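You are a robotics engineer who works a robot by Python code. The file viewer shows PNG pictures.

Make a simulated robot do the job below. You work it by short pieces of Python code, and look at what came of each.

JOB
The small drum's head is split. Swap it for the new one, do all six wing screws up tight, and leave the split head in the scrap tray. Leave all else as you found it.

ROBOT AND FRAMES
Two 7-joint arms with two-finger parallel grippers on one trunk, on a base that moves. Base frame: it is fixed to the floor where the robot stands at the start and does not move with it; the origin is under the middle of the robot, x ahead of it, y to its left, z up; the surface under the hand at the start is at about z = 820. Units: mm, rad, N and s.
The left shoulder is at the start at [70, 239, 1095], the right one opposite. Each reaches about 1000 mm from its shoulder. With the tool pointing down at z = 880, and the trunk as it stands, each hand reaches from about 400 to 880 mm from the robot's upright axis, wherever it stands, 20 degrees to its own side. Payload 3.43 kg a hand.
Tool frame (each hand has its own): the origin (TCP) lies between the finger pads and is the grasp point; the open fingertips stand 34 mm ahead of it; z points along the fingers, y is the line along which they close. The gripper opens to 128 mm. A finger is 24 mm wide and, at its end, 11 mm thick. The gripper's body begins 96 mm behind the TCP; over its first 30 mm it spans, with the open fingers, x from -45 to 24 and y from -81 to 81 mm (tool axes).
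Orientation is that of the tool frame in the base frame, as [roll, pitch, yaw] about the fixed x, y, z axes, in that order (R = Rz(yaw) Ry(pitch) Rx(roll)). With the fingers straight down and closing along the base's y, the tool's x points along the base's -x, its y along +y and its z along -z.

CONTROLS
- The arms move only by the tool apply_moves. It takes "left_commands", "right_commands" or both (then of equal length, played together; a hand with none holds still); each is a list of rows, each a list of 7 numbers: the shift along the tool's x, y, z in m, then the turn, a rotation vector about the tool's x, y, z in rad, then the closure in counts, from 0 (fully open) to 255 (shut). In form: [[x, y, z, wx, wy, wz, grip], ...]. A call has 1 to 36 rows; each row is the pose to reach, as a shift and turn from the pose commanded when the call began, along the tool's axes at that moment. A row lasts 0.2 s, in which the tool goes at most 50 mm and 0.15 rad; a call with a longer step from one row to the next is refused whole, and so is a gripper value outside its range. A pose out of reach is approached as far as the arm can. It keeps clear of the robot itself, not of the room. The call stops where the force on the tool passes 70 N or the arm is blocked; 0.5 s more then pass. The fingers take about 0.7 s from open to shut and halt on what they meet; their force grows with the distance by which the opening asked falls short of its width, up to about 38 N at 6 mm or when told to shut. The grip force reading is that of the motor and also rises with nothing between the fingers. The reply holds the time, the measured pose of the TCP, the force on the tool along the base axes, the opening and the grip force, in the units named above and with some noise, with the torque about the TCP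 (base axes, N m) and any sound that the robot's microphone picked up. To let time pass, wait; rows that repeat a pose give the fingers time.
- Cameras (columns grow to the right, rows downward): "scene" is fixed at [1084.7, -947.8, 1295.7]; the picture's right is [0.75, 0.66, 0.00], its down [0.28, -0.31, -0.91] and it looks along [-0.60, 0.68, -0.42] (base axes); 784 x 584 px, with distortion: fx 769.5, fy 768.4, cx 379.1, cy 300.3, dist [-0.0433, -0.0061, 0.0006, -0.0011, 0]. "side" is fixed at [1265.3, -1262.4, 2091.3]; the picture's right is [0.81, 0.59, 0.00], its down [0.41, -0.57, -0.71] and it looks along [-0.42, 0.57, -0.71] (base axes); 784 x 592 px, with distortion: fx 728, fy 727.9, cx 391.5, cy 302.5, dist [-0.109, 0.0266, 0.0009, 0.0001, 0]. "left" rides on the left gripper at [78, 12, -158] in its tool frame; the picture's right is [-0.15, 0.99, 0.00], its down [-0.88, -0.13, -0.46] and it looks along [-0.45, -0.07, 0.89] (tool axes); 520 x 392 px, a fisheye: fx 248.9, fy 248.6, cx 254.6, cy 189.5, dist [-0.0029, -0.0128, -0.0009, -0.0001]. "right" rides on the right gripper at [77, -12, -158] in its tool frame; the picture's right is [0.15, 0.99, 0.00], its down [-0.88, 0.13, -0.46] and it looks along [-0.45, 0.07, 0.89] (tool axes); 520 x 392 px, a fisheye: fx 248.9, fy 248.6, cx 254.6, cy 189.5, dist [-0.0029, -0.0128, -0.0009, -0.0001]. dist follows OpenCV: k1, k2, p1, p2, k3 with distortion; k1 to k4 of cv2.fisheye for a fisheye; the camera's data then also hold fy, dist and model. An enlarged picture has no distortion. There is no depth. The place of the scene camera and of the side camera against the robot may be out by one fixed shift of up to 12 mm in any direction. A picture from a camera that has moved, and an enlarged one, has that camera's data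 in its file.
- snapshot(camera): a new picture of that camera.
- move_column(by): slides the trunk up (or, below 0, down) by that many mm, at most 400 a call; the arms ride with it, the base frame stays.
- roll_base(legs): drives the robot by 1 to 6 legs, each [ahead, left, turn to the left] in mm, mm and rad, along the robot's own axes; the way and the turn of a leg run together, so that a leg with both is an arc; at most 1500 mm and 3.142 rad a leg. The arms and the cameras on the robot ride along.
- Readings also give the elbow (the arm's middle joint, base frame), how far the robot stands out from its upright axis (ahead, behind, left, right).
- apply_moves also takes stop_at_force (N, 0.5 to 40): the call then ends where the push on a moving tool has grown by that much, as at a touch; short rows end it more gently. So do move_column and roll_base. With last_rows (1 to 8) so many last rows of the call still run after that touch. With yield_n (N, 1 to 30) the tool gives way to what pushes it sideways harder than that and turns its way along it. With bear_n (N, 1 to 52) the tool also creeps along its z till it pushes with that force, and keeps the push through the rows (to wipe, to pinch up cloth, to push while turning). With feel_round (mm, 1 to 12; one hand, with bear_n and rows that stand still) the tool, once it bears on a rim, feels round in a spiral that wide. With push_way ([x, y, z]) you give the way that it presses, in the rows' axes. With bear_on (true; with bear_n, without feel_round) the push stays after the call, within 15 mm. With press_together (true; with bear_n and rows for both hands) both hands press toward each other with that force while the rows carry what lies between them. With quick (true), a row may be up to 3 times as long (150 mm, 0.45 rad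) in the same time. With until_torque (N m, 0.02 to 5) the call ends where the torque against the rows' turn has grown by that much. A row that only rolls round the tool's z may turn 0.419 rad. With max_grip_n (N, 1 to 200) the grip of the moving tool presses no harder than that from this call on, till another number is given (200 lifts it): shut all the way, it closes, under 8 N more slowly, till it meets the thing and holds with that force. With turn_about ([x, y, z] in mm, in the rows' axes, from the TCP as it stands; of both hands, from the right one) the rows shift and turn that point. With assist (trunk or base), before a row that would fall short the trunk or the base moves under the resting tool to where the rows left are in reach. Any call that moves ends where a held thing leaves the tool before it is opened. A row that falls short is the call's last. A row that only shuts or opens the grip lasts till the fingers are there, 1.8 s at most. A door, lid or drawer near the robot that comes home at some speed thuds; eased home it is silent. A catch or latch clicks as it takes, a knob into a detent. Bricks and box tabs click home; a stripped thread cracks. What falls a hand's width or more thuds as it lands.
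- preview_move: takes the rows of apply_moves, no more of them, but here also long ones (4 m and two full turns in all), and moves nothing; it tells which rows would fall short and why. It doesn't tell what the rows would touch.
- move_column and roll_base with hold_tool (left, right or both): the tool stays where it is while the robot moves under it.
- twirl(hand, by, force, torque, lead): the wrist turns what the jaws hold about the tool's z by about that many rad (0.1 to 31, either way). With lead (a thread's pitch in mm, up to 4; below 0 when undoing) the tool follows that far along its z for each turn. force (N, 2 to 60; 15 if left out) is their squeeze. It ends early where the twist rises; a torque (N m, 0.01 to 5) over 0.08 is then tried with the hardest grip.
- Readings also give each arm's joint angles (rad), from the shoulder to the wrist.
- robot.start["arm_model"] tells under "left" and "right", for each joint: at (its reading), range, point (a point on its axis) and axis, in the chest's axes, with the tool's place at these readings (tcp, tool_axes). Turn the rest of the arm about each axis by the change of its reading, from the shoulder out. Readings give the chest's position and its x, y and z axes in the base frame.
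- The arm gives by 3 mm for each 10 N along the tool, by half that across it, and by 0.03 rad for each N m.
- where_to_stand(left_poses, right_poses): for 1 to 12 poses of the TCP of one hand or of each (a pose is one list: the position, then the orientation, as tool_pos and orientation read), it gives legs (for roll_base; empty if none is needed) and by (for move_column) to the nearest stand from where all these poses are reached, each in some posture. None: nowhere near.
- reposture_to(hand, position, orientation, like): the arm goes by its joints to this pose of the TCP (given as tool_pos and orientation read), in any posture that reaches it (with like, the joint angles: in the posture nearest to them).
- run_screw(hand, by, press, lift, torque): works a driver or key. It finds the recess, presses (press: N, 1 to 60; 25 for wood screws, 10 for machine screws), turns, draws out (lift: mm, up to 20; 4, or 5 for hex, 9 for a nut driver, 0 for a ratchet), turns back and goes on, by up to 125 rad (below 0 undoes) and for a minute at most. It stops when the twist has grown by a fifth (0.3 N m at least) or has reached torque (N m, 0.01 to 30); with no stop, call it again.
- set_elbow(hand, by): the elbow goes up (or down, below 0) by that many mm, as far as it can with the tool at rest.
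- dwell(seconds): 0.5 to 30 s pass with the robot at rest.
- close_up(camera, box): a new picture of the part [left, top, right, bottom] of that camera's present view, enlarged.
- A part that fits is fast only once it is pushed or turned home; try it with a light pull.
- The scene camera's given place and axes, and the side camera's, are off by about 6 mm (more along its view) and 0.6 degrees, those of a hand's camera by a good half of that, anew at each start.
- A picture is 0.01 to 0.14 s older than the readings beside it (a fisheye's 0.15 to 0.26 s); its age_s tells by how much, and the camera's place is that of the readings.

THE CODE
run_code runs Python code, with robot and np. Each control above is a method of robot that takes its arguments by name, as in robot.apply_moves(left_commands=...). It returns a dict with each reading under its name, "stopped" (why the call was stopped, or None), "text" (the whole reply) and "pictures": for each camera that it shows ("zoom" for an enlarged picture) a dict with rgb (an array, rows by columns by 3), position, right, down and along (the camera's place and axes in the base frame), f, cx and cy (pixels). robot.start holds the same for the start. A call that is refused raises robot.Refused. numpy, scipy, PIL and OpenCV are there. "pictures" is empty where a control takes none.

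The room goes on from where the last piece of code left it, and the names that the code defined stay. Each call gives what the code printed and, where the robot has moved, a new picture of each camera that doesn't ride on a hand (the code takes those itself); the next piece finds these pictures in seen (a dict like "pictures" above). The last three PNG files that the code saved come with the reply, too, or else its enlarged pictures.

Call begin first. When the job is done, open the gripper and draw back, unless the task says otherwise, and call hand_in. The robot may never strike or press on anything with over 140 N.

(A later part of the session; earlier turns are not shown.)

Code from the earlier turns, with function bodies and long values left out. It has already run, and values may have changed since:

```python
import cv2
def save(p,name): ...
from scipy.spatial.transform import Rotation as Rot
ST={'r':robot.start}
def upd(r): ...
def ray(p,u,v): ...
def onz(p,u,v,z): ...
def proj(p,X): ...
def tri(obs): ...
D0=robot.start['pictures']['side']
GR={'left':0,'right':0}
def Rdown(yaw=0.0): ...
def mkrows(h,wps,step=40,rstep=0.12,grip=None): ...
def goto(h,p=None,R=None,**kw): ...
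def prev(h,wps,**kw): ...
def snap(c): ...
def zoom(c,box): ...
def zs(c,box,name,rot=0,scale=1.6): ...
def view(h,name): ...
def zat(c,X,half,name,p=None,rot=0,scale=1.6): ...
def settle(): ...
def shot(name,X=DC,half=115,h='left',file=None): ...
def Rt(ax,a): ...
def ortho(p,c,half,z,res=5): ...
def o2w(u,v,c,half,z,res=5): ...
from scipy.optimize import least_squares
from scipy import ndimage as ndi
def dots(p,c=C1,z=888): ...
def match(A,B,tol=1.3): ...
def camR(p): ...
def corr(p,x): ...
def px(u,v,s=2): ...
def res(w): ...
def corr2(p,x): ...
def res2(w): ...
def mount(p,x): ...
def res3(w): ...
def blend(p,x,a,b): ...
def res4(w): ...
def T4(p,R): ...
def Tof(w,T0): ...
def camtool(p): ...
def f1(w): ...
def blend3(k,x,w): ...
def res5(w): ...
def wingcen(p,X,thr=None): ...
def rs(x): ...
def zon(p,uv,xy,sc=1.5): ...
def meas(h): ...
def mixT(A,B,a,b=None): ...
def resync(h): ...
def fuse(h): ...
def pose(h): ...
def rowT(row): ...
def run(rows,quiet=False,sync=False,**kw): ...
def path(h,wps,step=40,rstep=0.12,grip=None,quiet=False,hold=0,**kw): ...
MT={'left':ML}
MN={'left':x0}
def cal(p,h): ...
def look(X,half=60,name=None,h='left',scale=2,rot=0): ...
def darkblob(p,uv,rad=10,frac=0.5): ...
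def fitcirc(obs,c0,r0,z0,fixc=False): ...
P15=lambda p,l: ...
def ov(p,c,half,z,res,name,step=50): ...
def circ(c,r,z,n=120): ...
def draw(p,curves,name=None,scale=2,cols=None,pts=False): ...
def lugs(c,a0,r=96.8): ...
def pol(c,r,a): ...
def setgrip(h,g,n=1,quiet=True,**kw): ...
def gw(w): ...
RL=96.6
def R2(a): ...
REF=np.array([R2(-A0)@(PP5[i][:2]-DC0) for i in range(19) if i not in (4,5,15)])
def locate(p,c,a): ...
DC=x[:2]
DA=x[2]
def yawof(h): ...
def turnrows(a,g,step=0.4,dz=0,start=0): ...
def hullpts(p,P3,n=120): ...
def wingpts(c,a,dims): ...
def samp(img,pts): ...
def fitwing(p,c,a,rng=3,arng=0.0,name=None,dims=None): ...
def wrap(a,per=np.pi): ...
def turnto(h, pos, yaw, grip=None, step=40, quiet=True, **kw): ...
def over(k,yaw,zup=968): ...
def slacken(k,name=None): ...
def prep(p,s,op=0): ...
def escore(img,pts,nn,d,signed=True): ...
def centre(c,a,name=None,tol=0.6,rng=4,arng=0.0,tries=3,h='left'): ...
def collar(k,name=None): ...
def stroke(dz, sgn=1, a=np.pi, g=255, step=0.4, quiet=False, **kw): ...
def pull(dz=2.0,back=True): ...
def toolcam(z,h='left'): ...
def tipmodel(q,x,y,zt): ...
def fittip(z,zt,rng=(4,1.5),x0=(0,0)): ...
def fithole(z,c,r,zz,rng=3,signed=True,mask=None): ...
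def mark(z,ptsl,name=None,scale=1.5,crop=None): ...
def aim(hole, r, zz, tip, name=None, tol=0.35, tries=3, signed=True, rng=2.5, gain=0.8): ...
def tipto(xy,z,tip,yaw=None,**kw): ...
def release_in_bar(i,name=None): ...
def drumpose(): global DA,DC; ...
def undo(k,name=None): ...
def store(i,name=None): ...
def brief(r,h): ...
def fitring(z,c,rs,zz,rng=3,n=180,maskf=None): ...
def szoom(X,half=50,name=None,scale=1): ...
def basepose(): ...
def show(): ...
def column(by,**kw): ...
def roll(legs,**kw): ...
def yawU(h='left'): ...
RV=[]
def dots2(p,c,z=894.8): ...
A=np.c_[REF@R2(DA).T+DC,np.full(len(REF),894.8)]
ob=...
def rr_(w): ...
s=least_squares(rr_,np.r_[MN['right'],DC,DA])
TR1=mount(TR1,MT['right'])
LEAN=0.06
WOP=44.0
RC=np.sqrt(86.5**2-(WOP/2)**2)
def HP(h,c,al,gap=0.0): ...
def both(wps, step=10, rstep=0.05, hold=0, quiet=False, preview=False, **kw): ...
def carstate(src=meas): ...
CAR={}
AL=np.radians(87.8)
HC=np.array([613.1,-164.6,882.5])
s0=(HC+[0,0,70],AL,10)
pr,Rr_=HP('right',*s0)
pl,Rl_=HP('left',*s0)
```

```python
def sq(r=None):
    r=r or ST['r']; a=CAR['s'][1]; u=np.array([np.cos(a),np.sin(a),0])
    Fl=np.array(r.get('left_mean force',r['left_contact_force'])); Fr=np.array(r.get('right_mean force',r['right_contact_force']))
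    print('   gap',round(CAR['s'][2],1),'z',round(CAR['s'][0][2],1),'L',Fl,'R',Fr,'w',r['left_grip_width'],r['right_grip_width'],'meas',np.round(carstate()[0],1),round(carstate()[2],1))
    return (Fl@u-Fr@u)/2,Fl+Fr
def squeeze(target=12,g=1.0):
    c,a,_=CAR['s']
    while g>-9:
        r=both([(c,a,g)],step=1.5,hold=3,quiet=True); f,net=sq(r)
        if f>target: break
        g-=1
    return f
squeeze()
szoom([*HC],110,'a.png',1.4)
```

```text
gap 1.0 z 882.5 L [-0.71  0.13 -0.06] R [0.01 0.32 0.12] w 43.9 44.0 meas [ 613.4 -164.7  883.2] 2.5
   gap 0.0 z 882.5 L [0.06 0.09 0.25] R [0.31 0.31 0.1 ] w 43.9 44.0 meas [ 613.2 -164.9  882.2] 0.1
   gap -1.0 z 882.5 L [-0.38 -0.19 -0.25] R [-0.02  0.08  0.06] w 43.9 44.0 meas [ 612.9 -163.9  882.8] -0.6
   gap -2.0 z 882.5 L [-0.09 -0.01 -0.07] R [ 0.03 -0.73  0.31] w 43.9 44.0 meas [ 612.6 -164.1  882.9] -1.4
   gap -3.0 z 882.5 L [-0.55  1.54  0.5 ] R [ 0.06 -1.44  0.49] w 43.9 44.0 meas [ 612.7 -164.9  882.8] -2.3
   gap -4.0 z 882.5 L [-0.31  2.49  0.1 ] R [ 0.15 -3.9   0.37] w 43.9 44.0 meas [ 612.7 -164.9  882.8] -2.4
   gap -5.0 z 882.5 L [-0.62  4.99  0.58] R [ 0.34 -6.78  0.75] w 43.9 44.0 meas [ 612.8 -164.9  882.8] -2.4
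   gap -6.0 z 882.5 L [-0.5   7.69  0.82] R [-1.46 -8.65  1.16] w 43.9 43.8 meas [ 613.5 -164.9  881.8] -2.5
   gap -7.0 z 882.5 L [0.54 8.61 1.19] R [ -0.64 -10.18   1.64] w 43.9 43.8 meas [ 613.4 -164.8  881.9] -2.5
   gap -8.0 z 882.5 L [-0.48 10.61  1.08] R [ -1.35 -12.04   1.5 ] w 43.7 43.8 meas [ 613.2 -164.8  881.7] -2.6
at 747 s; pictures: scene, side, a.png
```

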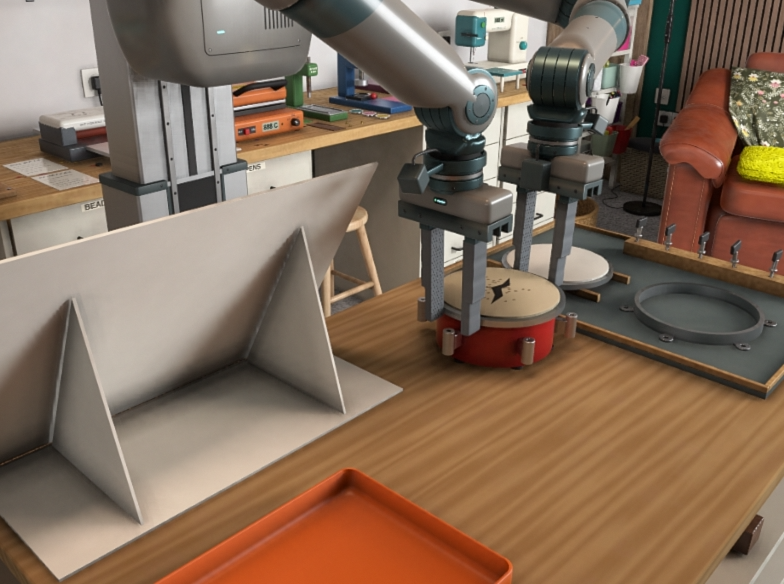

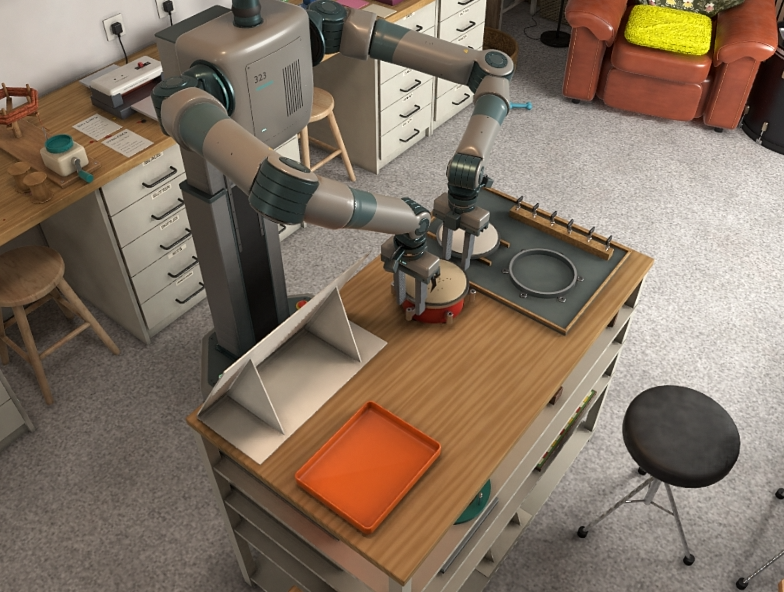

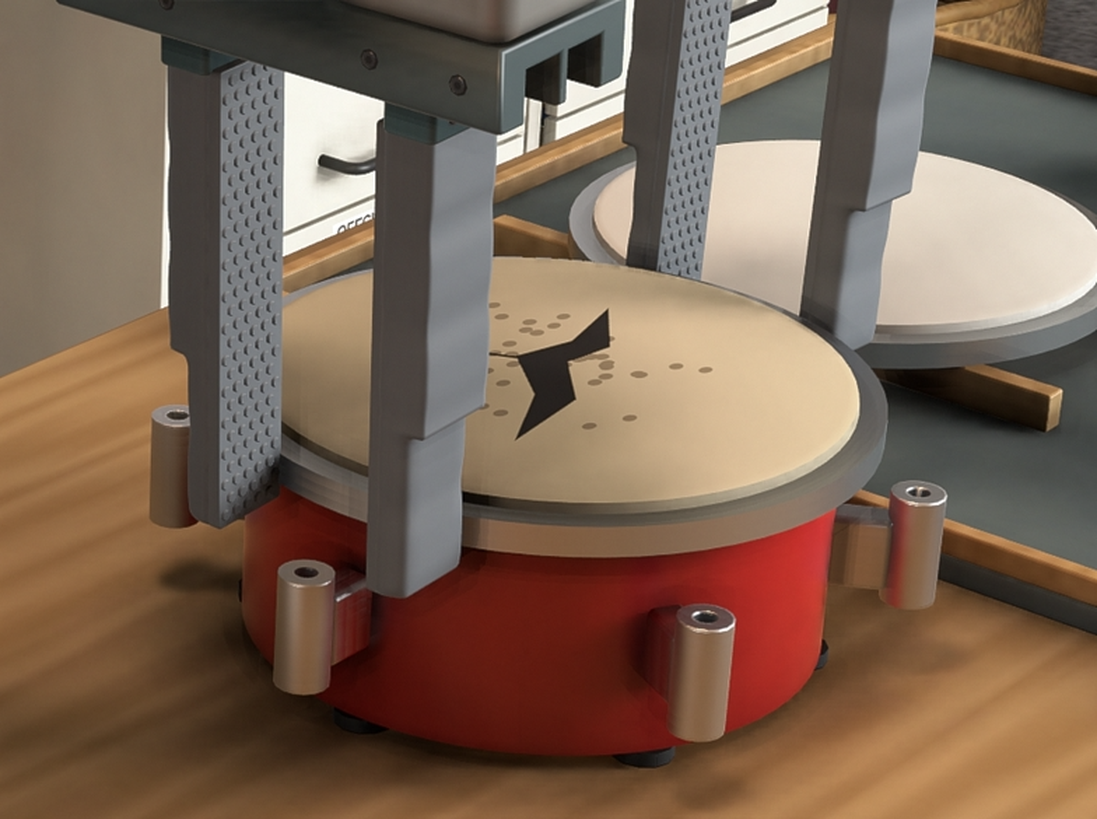

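```python
r=both([(HC,AL,-9,1),(HC+[0,0,6],AL,-9,1)],hold=3,quiet=True); sq(r)
r=both([(HC+[0,0,26],AL,-9,2)],hold=3,quiet=True); sq(r)
szoom(HC+[0,0,10],110,'a.png',1.4)
```

```text
gap -9.0 z 888.5 L [ 0.65 13.63  0.21] R [ -0.08 -13.68  -0.14] w 43.7 43.8 meas [ 613.3 -164.3  887.3] -2.4
   gap -9.0 z 908.5 L [-0.02 14.52 -0.43] R [  0.   -14.8    0.24] w 43.7 43.8 meas [ 614.5 -164.9  907.7] -2.6
at 751 s; pictures: scene, side, a.png
```

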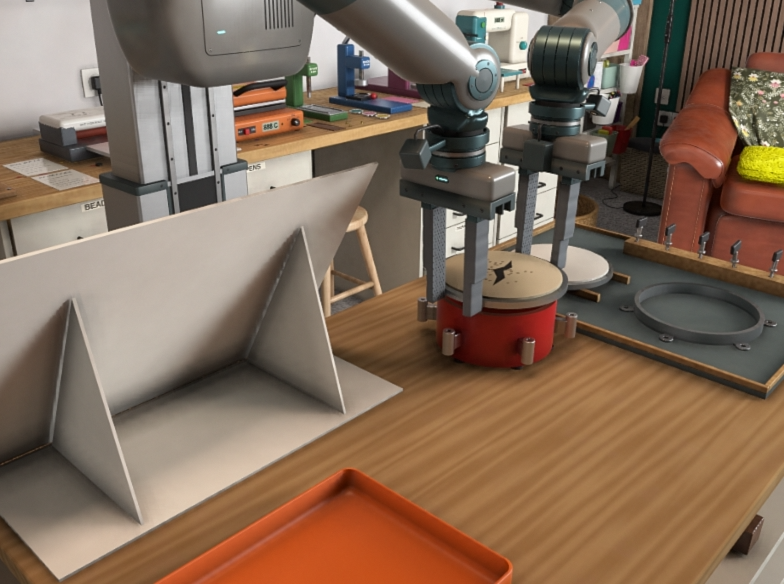

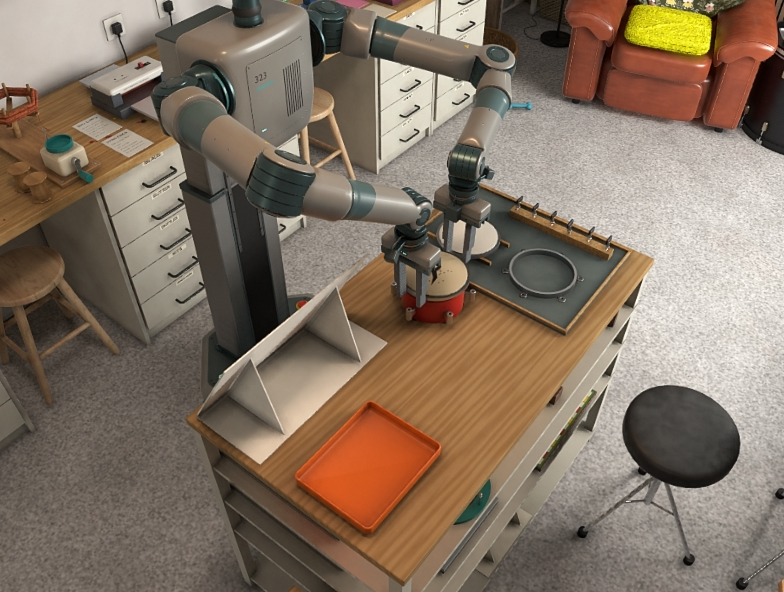

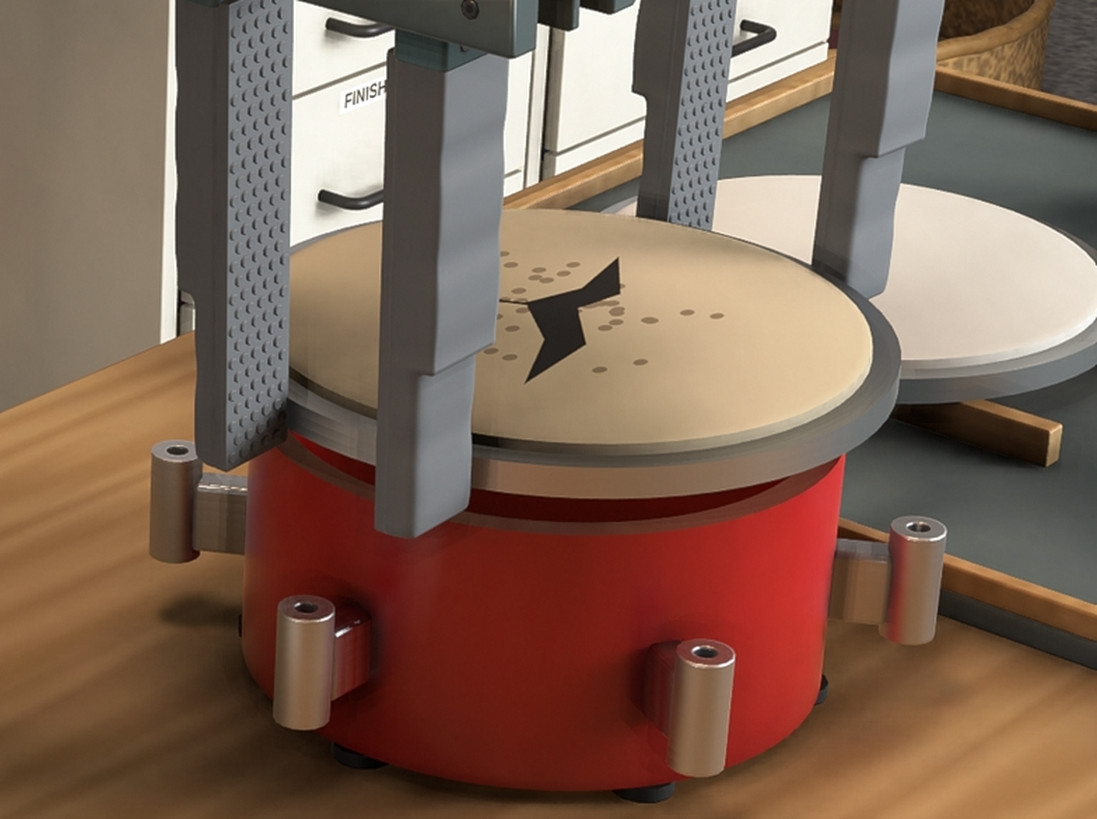

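```python
r=both([([613,-164.6,915],AL,-9,3),([690,-166,915],AL,-9,4)],hold=2,quiet=True); sq(r)
r=both([([772,-168,915],AL,-9,4)],hold=2,quiet=True); sq(r)
def boardclear(dz=0):
    r=ST['r']; ch=np.array(r['chest position']); Ax=np.array(r['chest axes']).T
    for h,sy in (('left',241),('right',-238)):
        S=ch+Rt('z',basepose()[1])@[66,sy,0]; E=np.array(r[h+'_elbow']); M=meas(h); Wr=M[:3,3]-236*M[:3,2]
        P=np.vstack([np.linspace(S,E,30),np.linspace(E,Wr,30)])+[0,0,dz]
        print('  ',h,'S',S.round(),'E',E.round(),'W',Wr.round(),'axis to top edge',np.hypot(P[:,0]-555,P[:,2]-1088).min().round())
boardclear(); show()
```

```text
gap -9.0 z 915.0 L [ 0.34 12.83 -0.51] R [  0.3  -12.55  -0.07] w 43.9 43.8 meas [ 689.5 -166.5  914.1] -3.0
   gap -9.0 z 915.0 L [ 0.47 11.76 -0.28] R [  0.2  -12.1   -0.21] w 43.9 44.2 meas [ 772.6 -167.6  913.9] -3.1
   left S [ 115.   73. 1311.] E [ 526.  163. 1240.] W [ 776.  -64. 1180.] axis to top edge 141.0
   right S [ 113. -406. 1311.] E [ 531. -484. 1311.] W [ 769. -273. 1180.] axis to top edge 184.0
base [41.9, -170.0, -0.004] chest [47.9, -167.6, 1311.0] stop None
l t 761.2 pos [776.7, -73.8, 944.7] ori [3.137, 0.043, 1.533] F [0.47, 11.76, -0.28] T [0.35, 0.0, -0.04] w 43.9 gf 0.4 j7 2.375 elb [525.7, 162.6, 1239.5] 
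r t 761.2 pos [768.5, -261.6, 944.0] ori [3.138, 0.048, -1.611] F [0.2, -12.1, -0.21] T [-0.34, 0.0, 0.08] w 44.2 gf 0.1 j7 2.443 elb [531.3, -484.0, 1311.1] 
jl [1.398, 0.298, -1.611, 1.131, -1.66, 1.382, 2.375] jr [1.607, 0.244, -2.054, 1.155, -1.3, 1.117, 2.443]
at 761 s; pictures: scene, side
```

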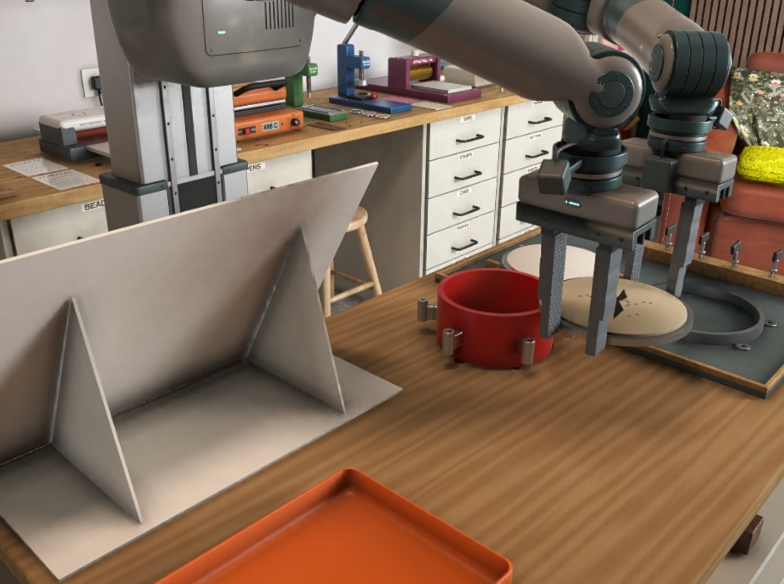

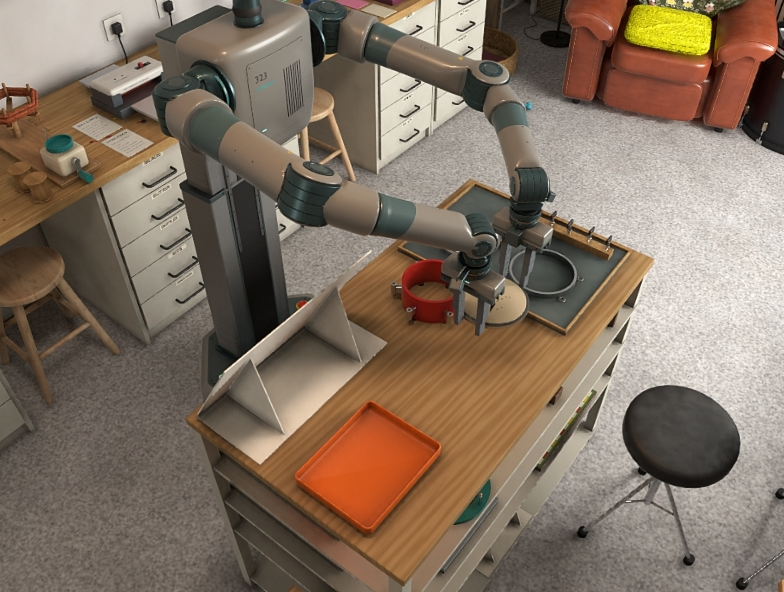

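```python
for n,uv in [('stool leg',(50,404)),('stool leg2',(116,352)),('drawers',(149,341)),('drawers2',(228,287)),('cabinet foot',(250,588))]: print(n,onz(D0,*uv,0))
print('stool seat',onz(D0,63,268,620))
zs('side',[0,200,330,446],'a.png',scale=1.4)
```

```text
stool leg [-669.309 -716.702    0.   ]
stool leg2 [-670.714 -404.312    0.   ]
drawers [-609.531 -288.644    0.   ]
drawers2 [-574.002  113.757    0.   ]
cabinet foot [ 397.138 -777.453    0.   ]
stool seat [-509.506 -535.128  620.   ]
at 761 s; pictures: a.png
```

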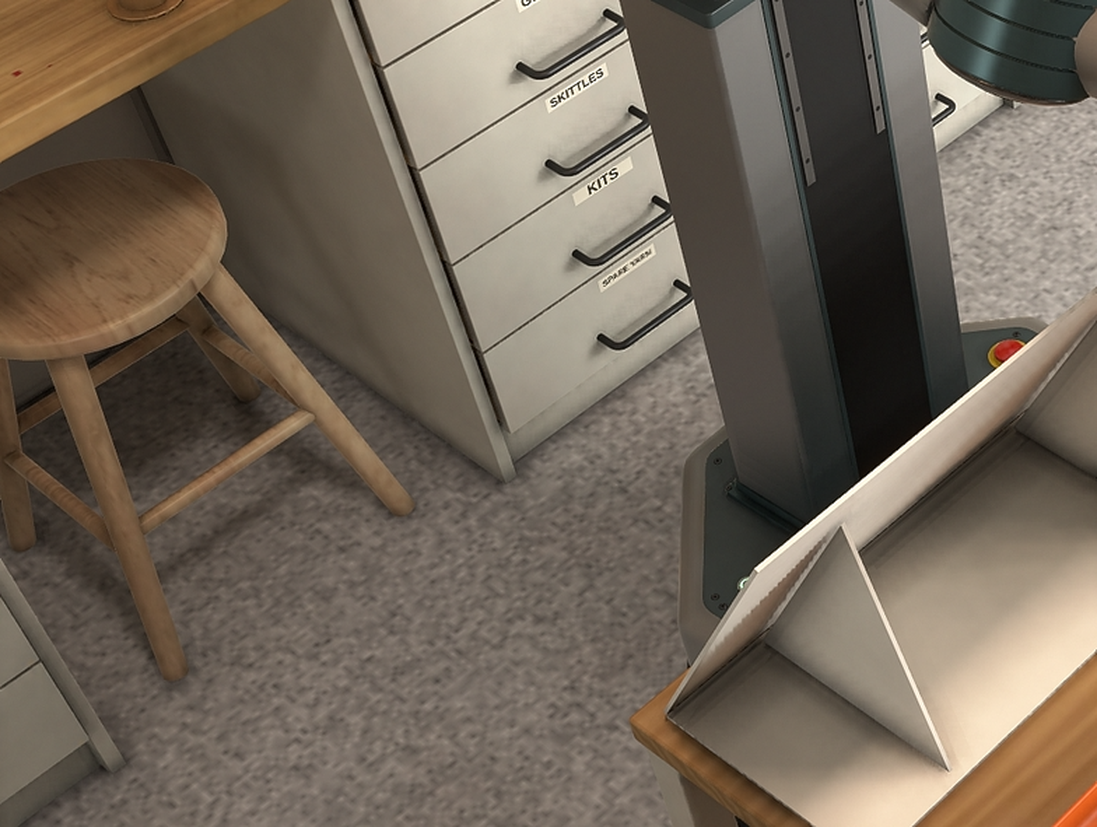

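```python
def rollcar(legs,**kw):
    s_before=carstate(); c,a,g=CAR['s']
    r=roll(legs,**kw); s_after=carstate()
    CAR['s']=(c+s_after[0]-s_before[0],a+s_after[1]-s_before[1],g); print('stop',r['stopped']); r=settle(); sq(r); return r
rollcar([[0,-60,0]])
assert sq()[0]>8
rollcar([[-6,-405,0]])
show(); boardclear()
```

```text
stop None
   gap -9.0 z 915.6 L [ 0.08 12.49 -0.02] R [ -0.07 -13.27  -0.26] w 43.9 44.2 meas [ 773.2 -226.1  914.2] -1.8
   gap -9.0 z 915.6 L [ 0.08 12.49 -0.02] R [ -0.07 -13.27  -0.26] w 43.9 44.2 meas [ 773.2 -226.1  914.2] -1.8
stop None
   gap -9.0 z 915.5 L [ 0.29 12.69 -0.28] R [ -0.34 -12.62  -0.01] w 43.9 44.2 meas [ 764.7 -633.8  914.2] -2.9
base [31.0, -632.4, -0.003] chest [40.8, -631.6, 1312.4] stop None
l t 779.4 pos [768.8, -539.9, 944.5] ori [3.138, 0.042, 1.531] F [0.29, 12.69, -0.28] T [0.32, -0.04, -0.13] w 43.9 gf 0.1 j7 2.375 elb [516.3, -300.5, 1240.0] 
r t 779.4 pos [760.6, -727.9, 944.7] ori [3.139, 0.046, -1.611] F [-0.34, -12.62, -0.01] T [-0.34, 0.03, 0.04] w 44.2 gf 0.4 j7 2.443 elb [524.1, -950.7, 1312.7] 
jl [1.398, 0.297, -1.611, 1.127, -1.66, 1.382, 2.375] jr [1.607, 0.244, -2.054, 1.154, -1.3, 1.117, 2.443]
   left S [ 108. -391. 1312.] E [ 516. -300. 1240.] W [ 768. -530. 1180.] axis to top edge 139.0
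   right S [ 106. -870. 1312.] E [ 524. -951. 1313.] W [ 761. -739. 1180.] axis to top edge 181.0
at 779 s; pictures: scene, side
```

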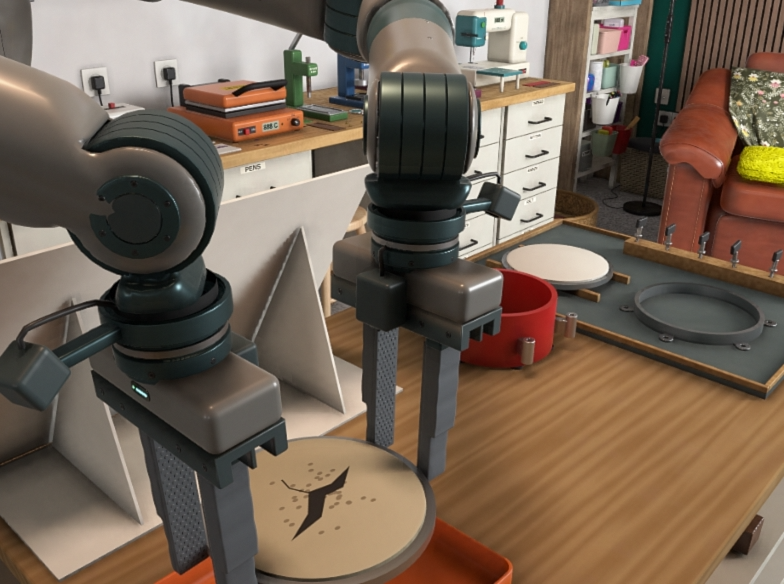

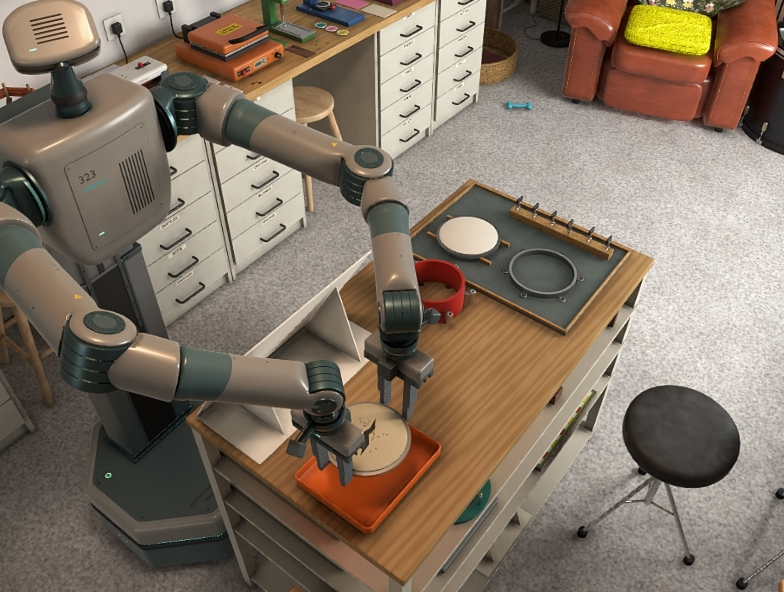

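```python
TC=np.array([772.3,-635.4])
c,a,g=CAR['s']; off=c-carstate()[0]; print(off)
r=both([([*(TC+off[:2]),900],AL,-9,4),([*(TC+off[:2]),856],AL,-9,4)],hold=2,quiet=True); sq(r); boardclear()
resync('left'); resync('right')
zl=look([772,-560,845],130); zr=look([772,-710,845],130,h='right')
cm=carstate()[0]
def tray(z): return np.array([[*(TC+R2(-0.038)@[sx*96,sy*120]),z] for sx,sy in [(1,1),(1,-1),(-1,-1),(-1,1),(1,1)]])
for z_,n in ((zl,'a.png'),(zr,'b.png')): draw(z_,[tray(845),circ(cm,86.5,cm[2]+8)],n,1.7)
```

```text
[-1.888 -0.566  1.335]
   gap -9.0 z 856.0 L [-0.72 11.92 -0.2 ] R [  0.43 -12.2   -0.44] w 43.9 44.2 meas [ 772.5 -635.1  854.9] -2.7
   left S [ 108. -391. 1312.] E [ 516. -323. 1206.] W [ 775. -531. 1121.] axis to top edge 100.0
   right S [ 106. -870. 1312.] E [ 526. -933. 1269.] W [ 769. -740. 1121.] axis to top edge 140.0
at 783 s; pictures: scene, side, a.png, b.png
```

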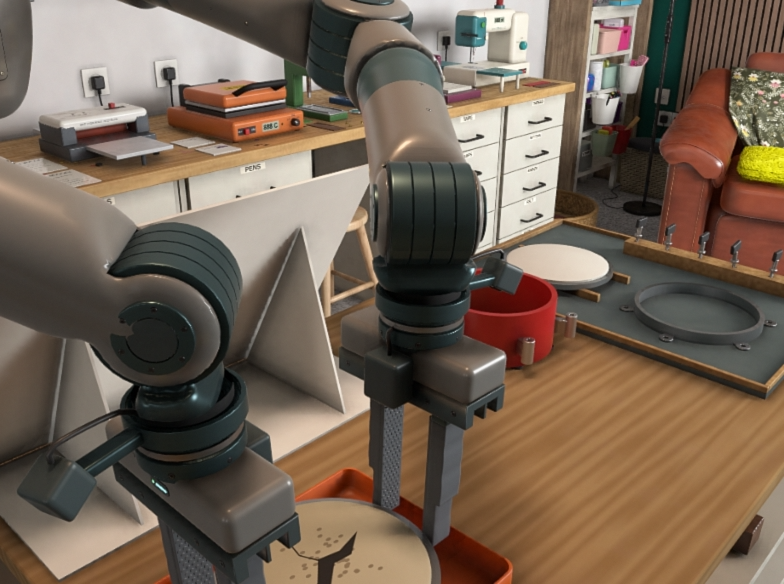

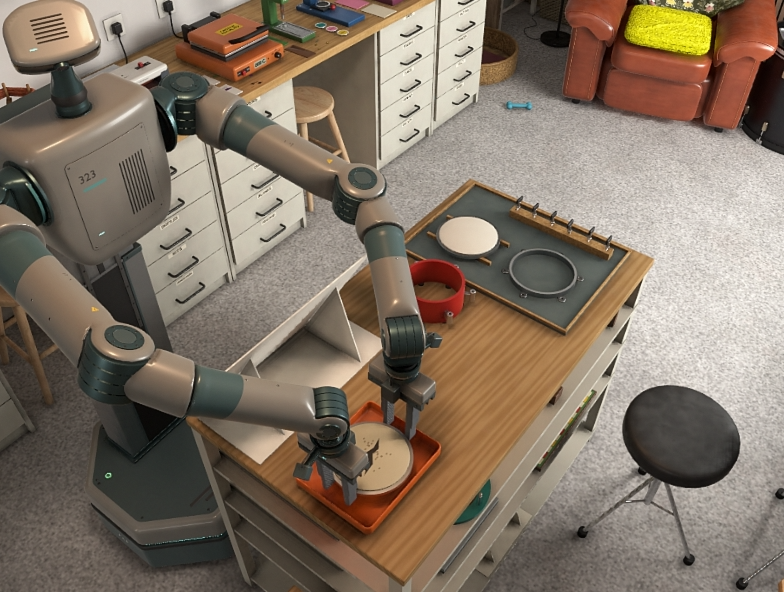

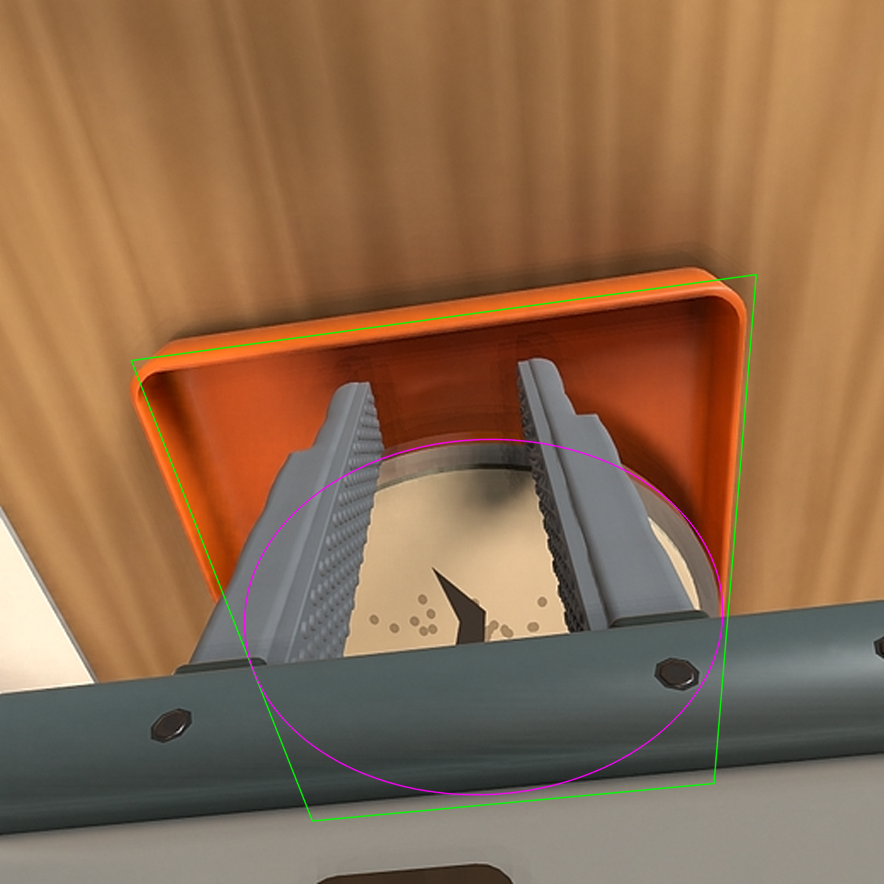

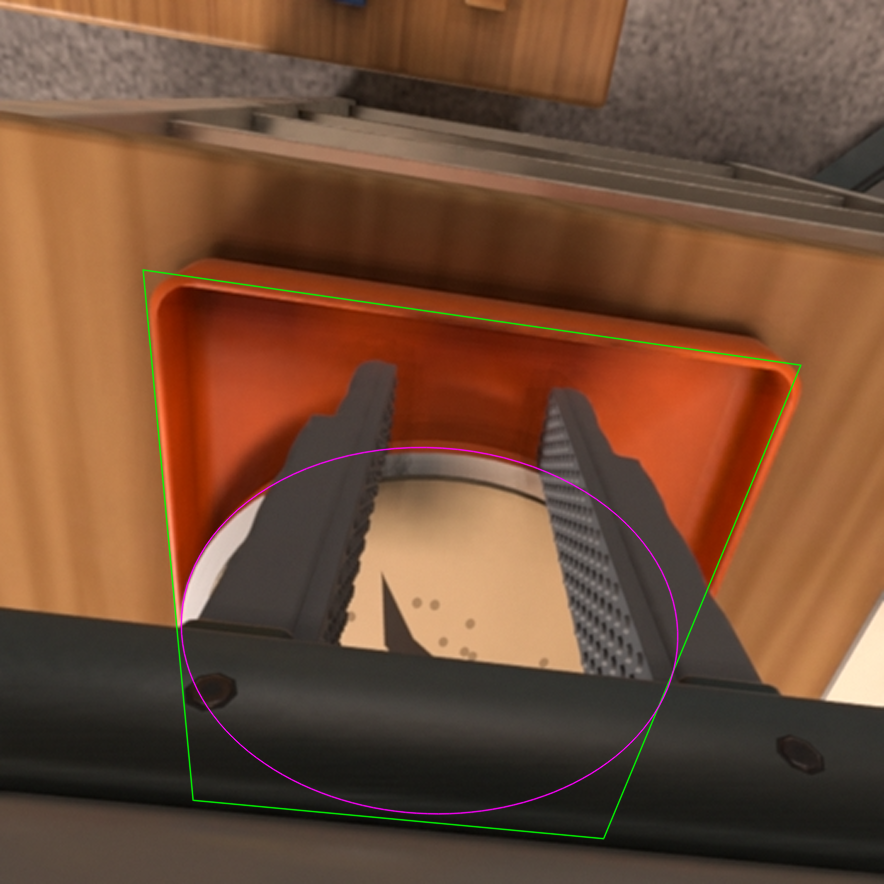

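```python
c,a,g=CAR['s']; c=c+[-2,0,0]
r=both([(c,AL,-9,2),([c[0],c[1],835],AL,-9,2)],hold=2,quiet=True); sq(r); boardclear()
for zt in (831,829,827.5,826.5,825.5,824.5):
    r=both([([c[0],c[1],zt],AL,-9,1)],hold=3,quiet=True); f,net=sq(r)
    if net[2]>2: break
boardclear()
zl=look([772,-560,845],100,'a.png',scale=1.5)
```

```text
gap -9.0 z 835.0 L [ 0.   11.8  -0.45] R [ -0.26 -11.61  -0.6 ] w 43.9 44.2 meas [ 770.  -635.5  833.5] -2.4
   left S [ 108. -391. 1312.] E [ 512. -327. 1195.] W [ 774. -531. 1102.] axis to top edge 86.0
   right S [ 106. -870. 1312.] E [ 524. -926. 1256.] W [ 766. -740. 1098.] axis to top edge 124.0
   gap -9.0 z 831.0 L [-0.04 11.58 -0.4 ] R [ -0.55 -11.45  -0.44] w 43.9 44.2 meas [ 770.6 -635.7  829.3] -2.8
   gap -9.0 z 829.0 L [ 0.44 11.02 -0.31] R [ -0.7  -11.4    2.77] w 43.9 44.2 meas [ 770.5 -635.4  828.6] -2.6
   left S [ 106. -392. 1312.] E [ 514. -332. 1191.] W [ 774. -531. 1096.] axis to top edge 83.0
   right S [ 104. -871. 1312.] E [ 522. -927. 1251.] W [ 766. -740. 1094.] axis to top edge 119.0
at 789 s; pictures: scene, side, a.png
```

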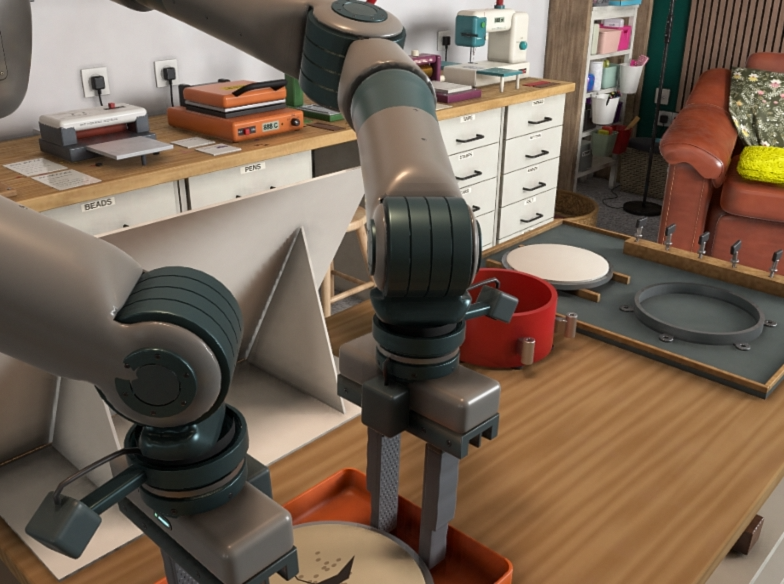

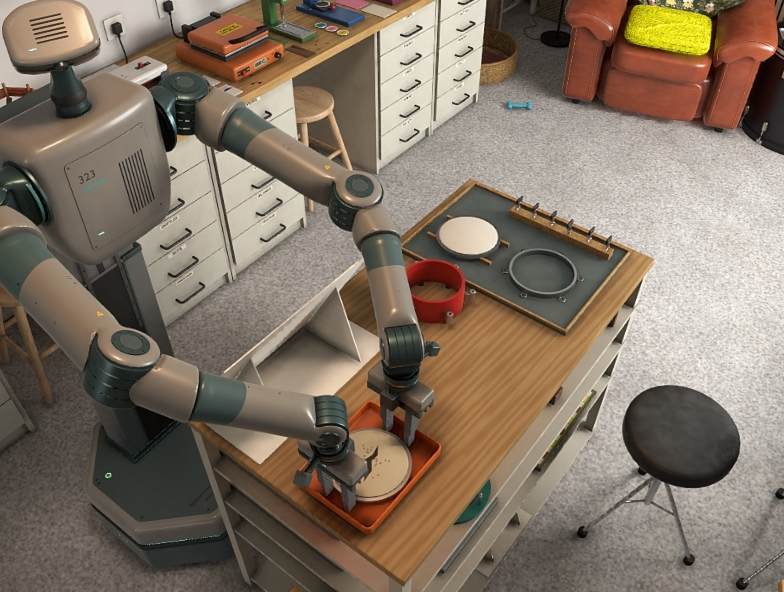

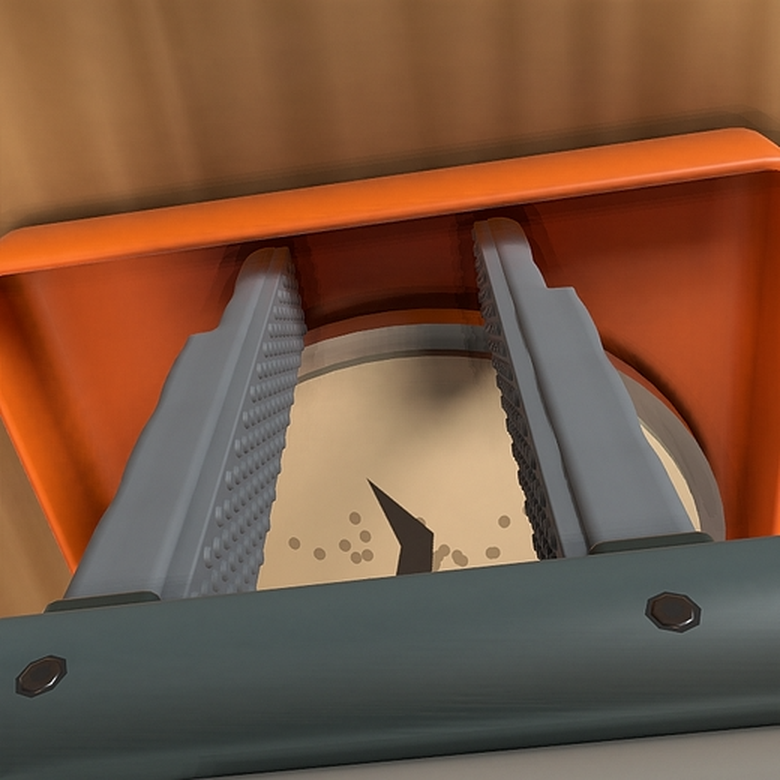

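```python
r=both([([c[0],c[1],830.3],AL,-9,1),([c[0],c[1],830.3],AL,1.0,0.8)],hold=3); sq(r)
r=both([([c[0],c[1],860],AL,1.0,2),([c[0],c[1],960],AL,10,10)],hold=1); sq(r)
zs('side',[280,385,460,540],'a.png',scale=1.3)
zl=look([772,-620,830],110,'b.png',scale=1.5)
```

```text
!! resync left 5.9 0.017
l t 792.4 pos [774.6, -536.3, 859.6] ori [3.14, 0.059, 1.529] F [0.21, -0.11, -0.21] T [-0.03, 0.01, 0.01] w 43.8 gf 0.2 j7 2.267 elb [509.3, -327.1, 1191.4] 
  !! resync right 7.5 0.011
r t 792.4 pos [764.9, -732.6, 859.3] ori [3.138, 0.057, -1.613] F [-0.04, 0.62, 0.64] T [0.0, -0.05, 0.0] w 44.3 gf 0.1 j7 2.363 elb [519.3, -935.2, 1251.5] 
   gap 1.0 z 830.3 L [ 0.21 -0.11 -0.21] R [-0.04  0.62  0.64] w 43.8 44.3 meas [ 769.7 -634.5  829.2] 0.8
l t 798.1 pos [773.9, -527.2, 990.2] ori [3.14, 0.059, 1.529] F [-0.7, 0.3, -0.3] T [0.01, -0.01, 0.01] w 43.8 gf 0.1 j7 2.353 elb [517.0, -287.0, 1261.9] 
r t 798.1 pos [764.5, -741.6, 991.1] ori [3.138, 0.057, -1.613] F [1.2, 0.6, 1.5] T [0.02, -0.01, -0.01] w 44.3 gf 0.1 j7 2.429 elb [520.8, -968.3, 1337.8] 
   gap 10.0 z 960.0 L [-0.7  0.3 -0.3] R [1.2 0.6 1.5] w 43.8 44.3 meas [ 769.2 -634.4  960.4] 9.9
at 798 s; pictures: scene, side, a.png, b.png
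```

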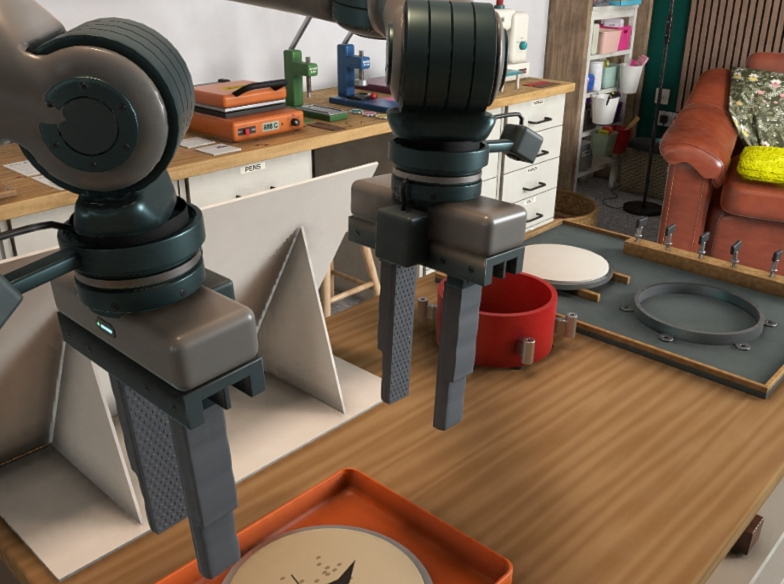

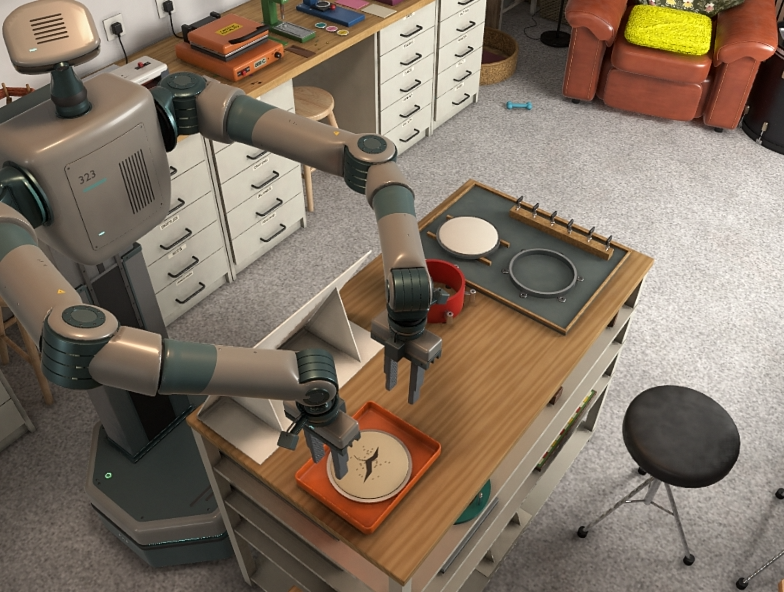

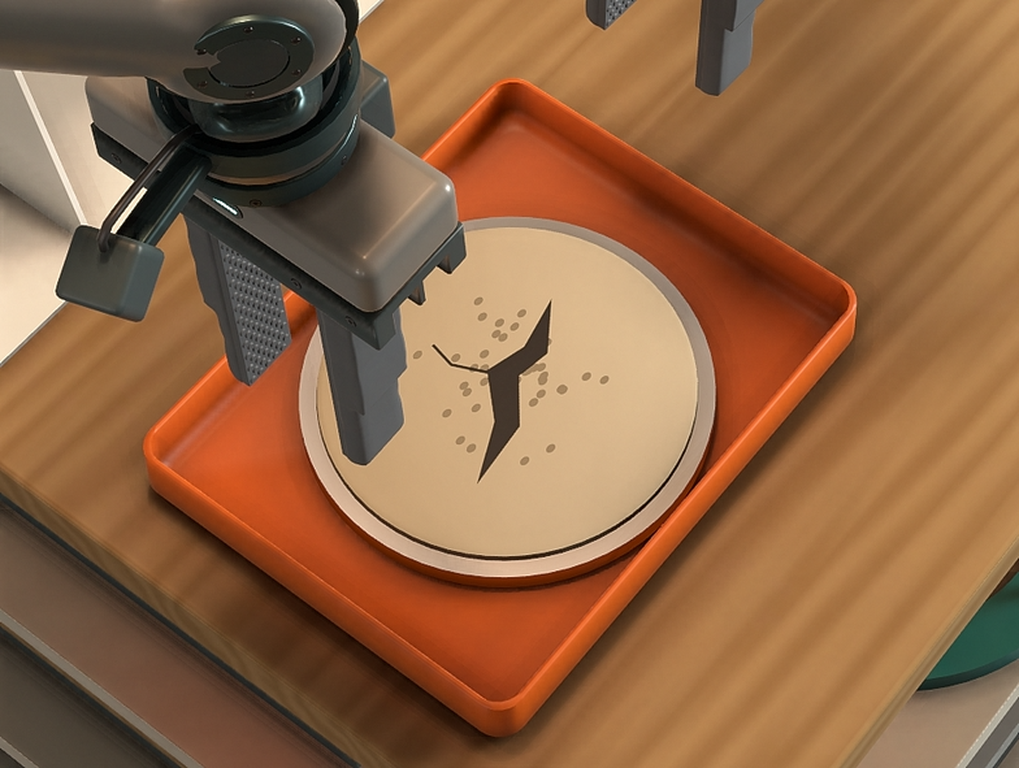

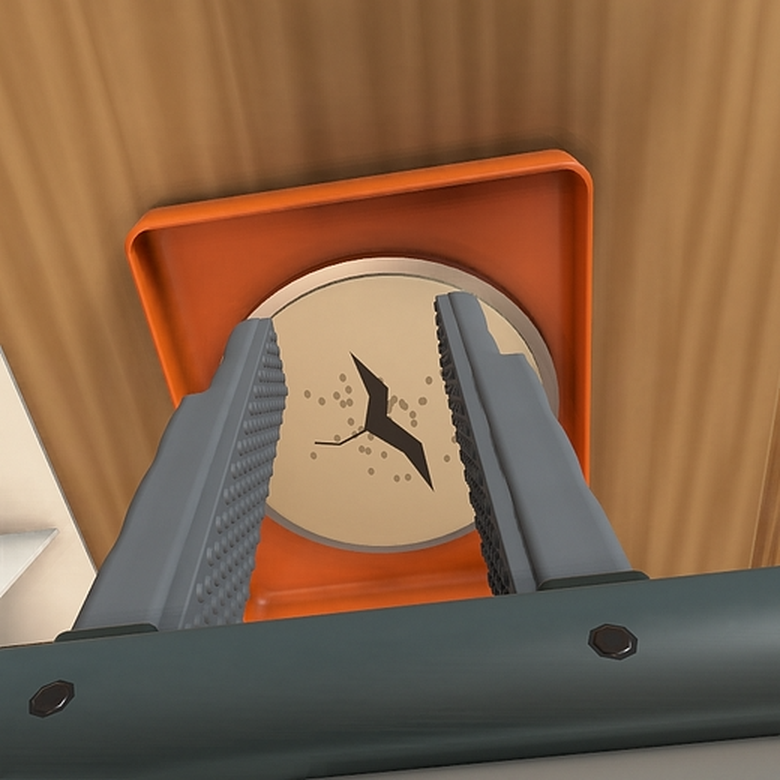

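```python
def driveto(x,y,hd=0.0):
    b,h=basepose(); d=R2(-h)@(np.array([x,y])-b); legs=[[d[0],d[1],0]]
    if abs(hd-h)>0.02: legs.append([0,0,hd-h])
    r=roll(legs); assert not r['stopped'],r['stopped']; return r
driveto(25,-168); driveto(-40,-168)
CAR['s']=carstate(); print(CAR['s'])
both([([625,-165,990],AL,0)],step=20,hold=1)
for h in ('left','right'):
    p,R=pose(h); goto(h,None,None,grip=0,quiet=True,hold=3)
settle()
SH={}
for h,n in (('left','a.png'),('right','b.png')):
    z=look([613,-165,885],100,h=h)
    c_,s_,pts=fitring(z,[613.3,-165],[76.2],[893.5]); 
    hs=[fithole(z,l,2.95,870.4,rng=2.5,signed=False) for l in lugs([613.3,-165],DA,RL)]
    print(h,c_,s_,[(e[0][:2].round(1),round(e[1],2)) for e in hs]); mark(z,[pts]+[e[2] for e in hs],n,2)
zsc=szoom([613,-165,875],100,'c.png',1.4)
```

```text
(array([ 697.06 , -169.8  ,  960.212]), np.float64(1.5212373636550707), np.float64(10.363640445216902))
l t 804.1 pos [628.3, -67.9, 1019.4] ori [3.137, 0.057, 1.54] F [-0.7, 0.0, -0.2] T [-0.01, -0.02, 0.0] w 43.8 gf 0.0 j7 2.606 elb [431.2, 226.9, 1275.4] 
r t 804.1 pos [622.0, -262.4, 1020.5] ori [3.138, 0.06, -1.604] F [0.4, 0.6, 0.1] T [0.03, -0.03, 0.01] w 44.3 gf 0.1 j7 2.662 elb [435.1, -538.2, 1376.3] 
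left [ 612.296 -167.029] 0.8192281126976013 [(array([ 698. , -122.4]), np.float64(0.98)), (array([616.6, -70.7]), np.float64(0.99)), (array([ 531.1, -115.3]), np.float64(0.95)), (array([ 526.9, -211.8]), np.float64(0.87)), (array([ 609.3, -264.6]), np.float64(0.57)), (array([ 693.9, -218.7]), np.float64(0.92))]
right [ 613.466 -166.822] 0.6758752465248108 [(array([ 699.5, -121.8]), np.float64(0.9)), (array([614.1, -67.5]), np.float64(0.65)), (array([ 532.9, -114.9]), np.float64(0.79)), (array([ 528.2, -211.2]), np.float64(0.86)), (array([ 609.1, -263.1]), np.float64(0.92)), (array([ 694.8, -218.6]), np.float64(0.92))]
at 808 s; pictures: scene, side, a.png, b.png, c.png
```

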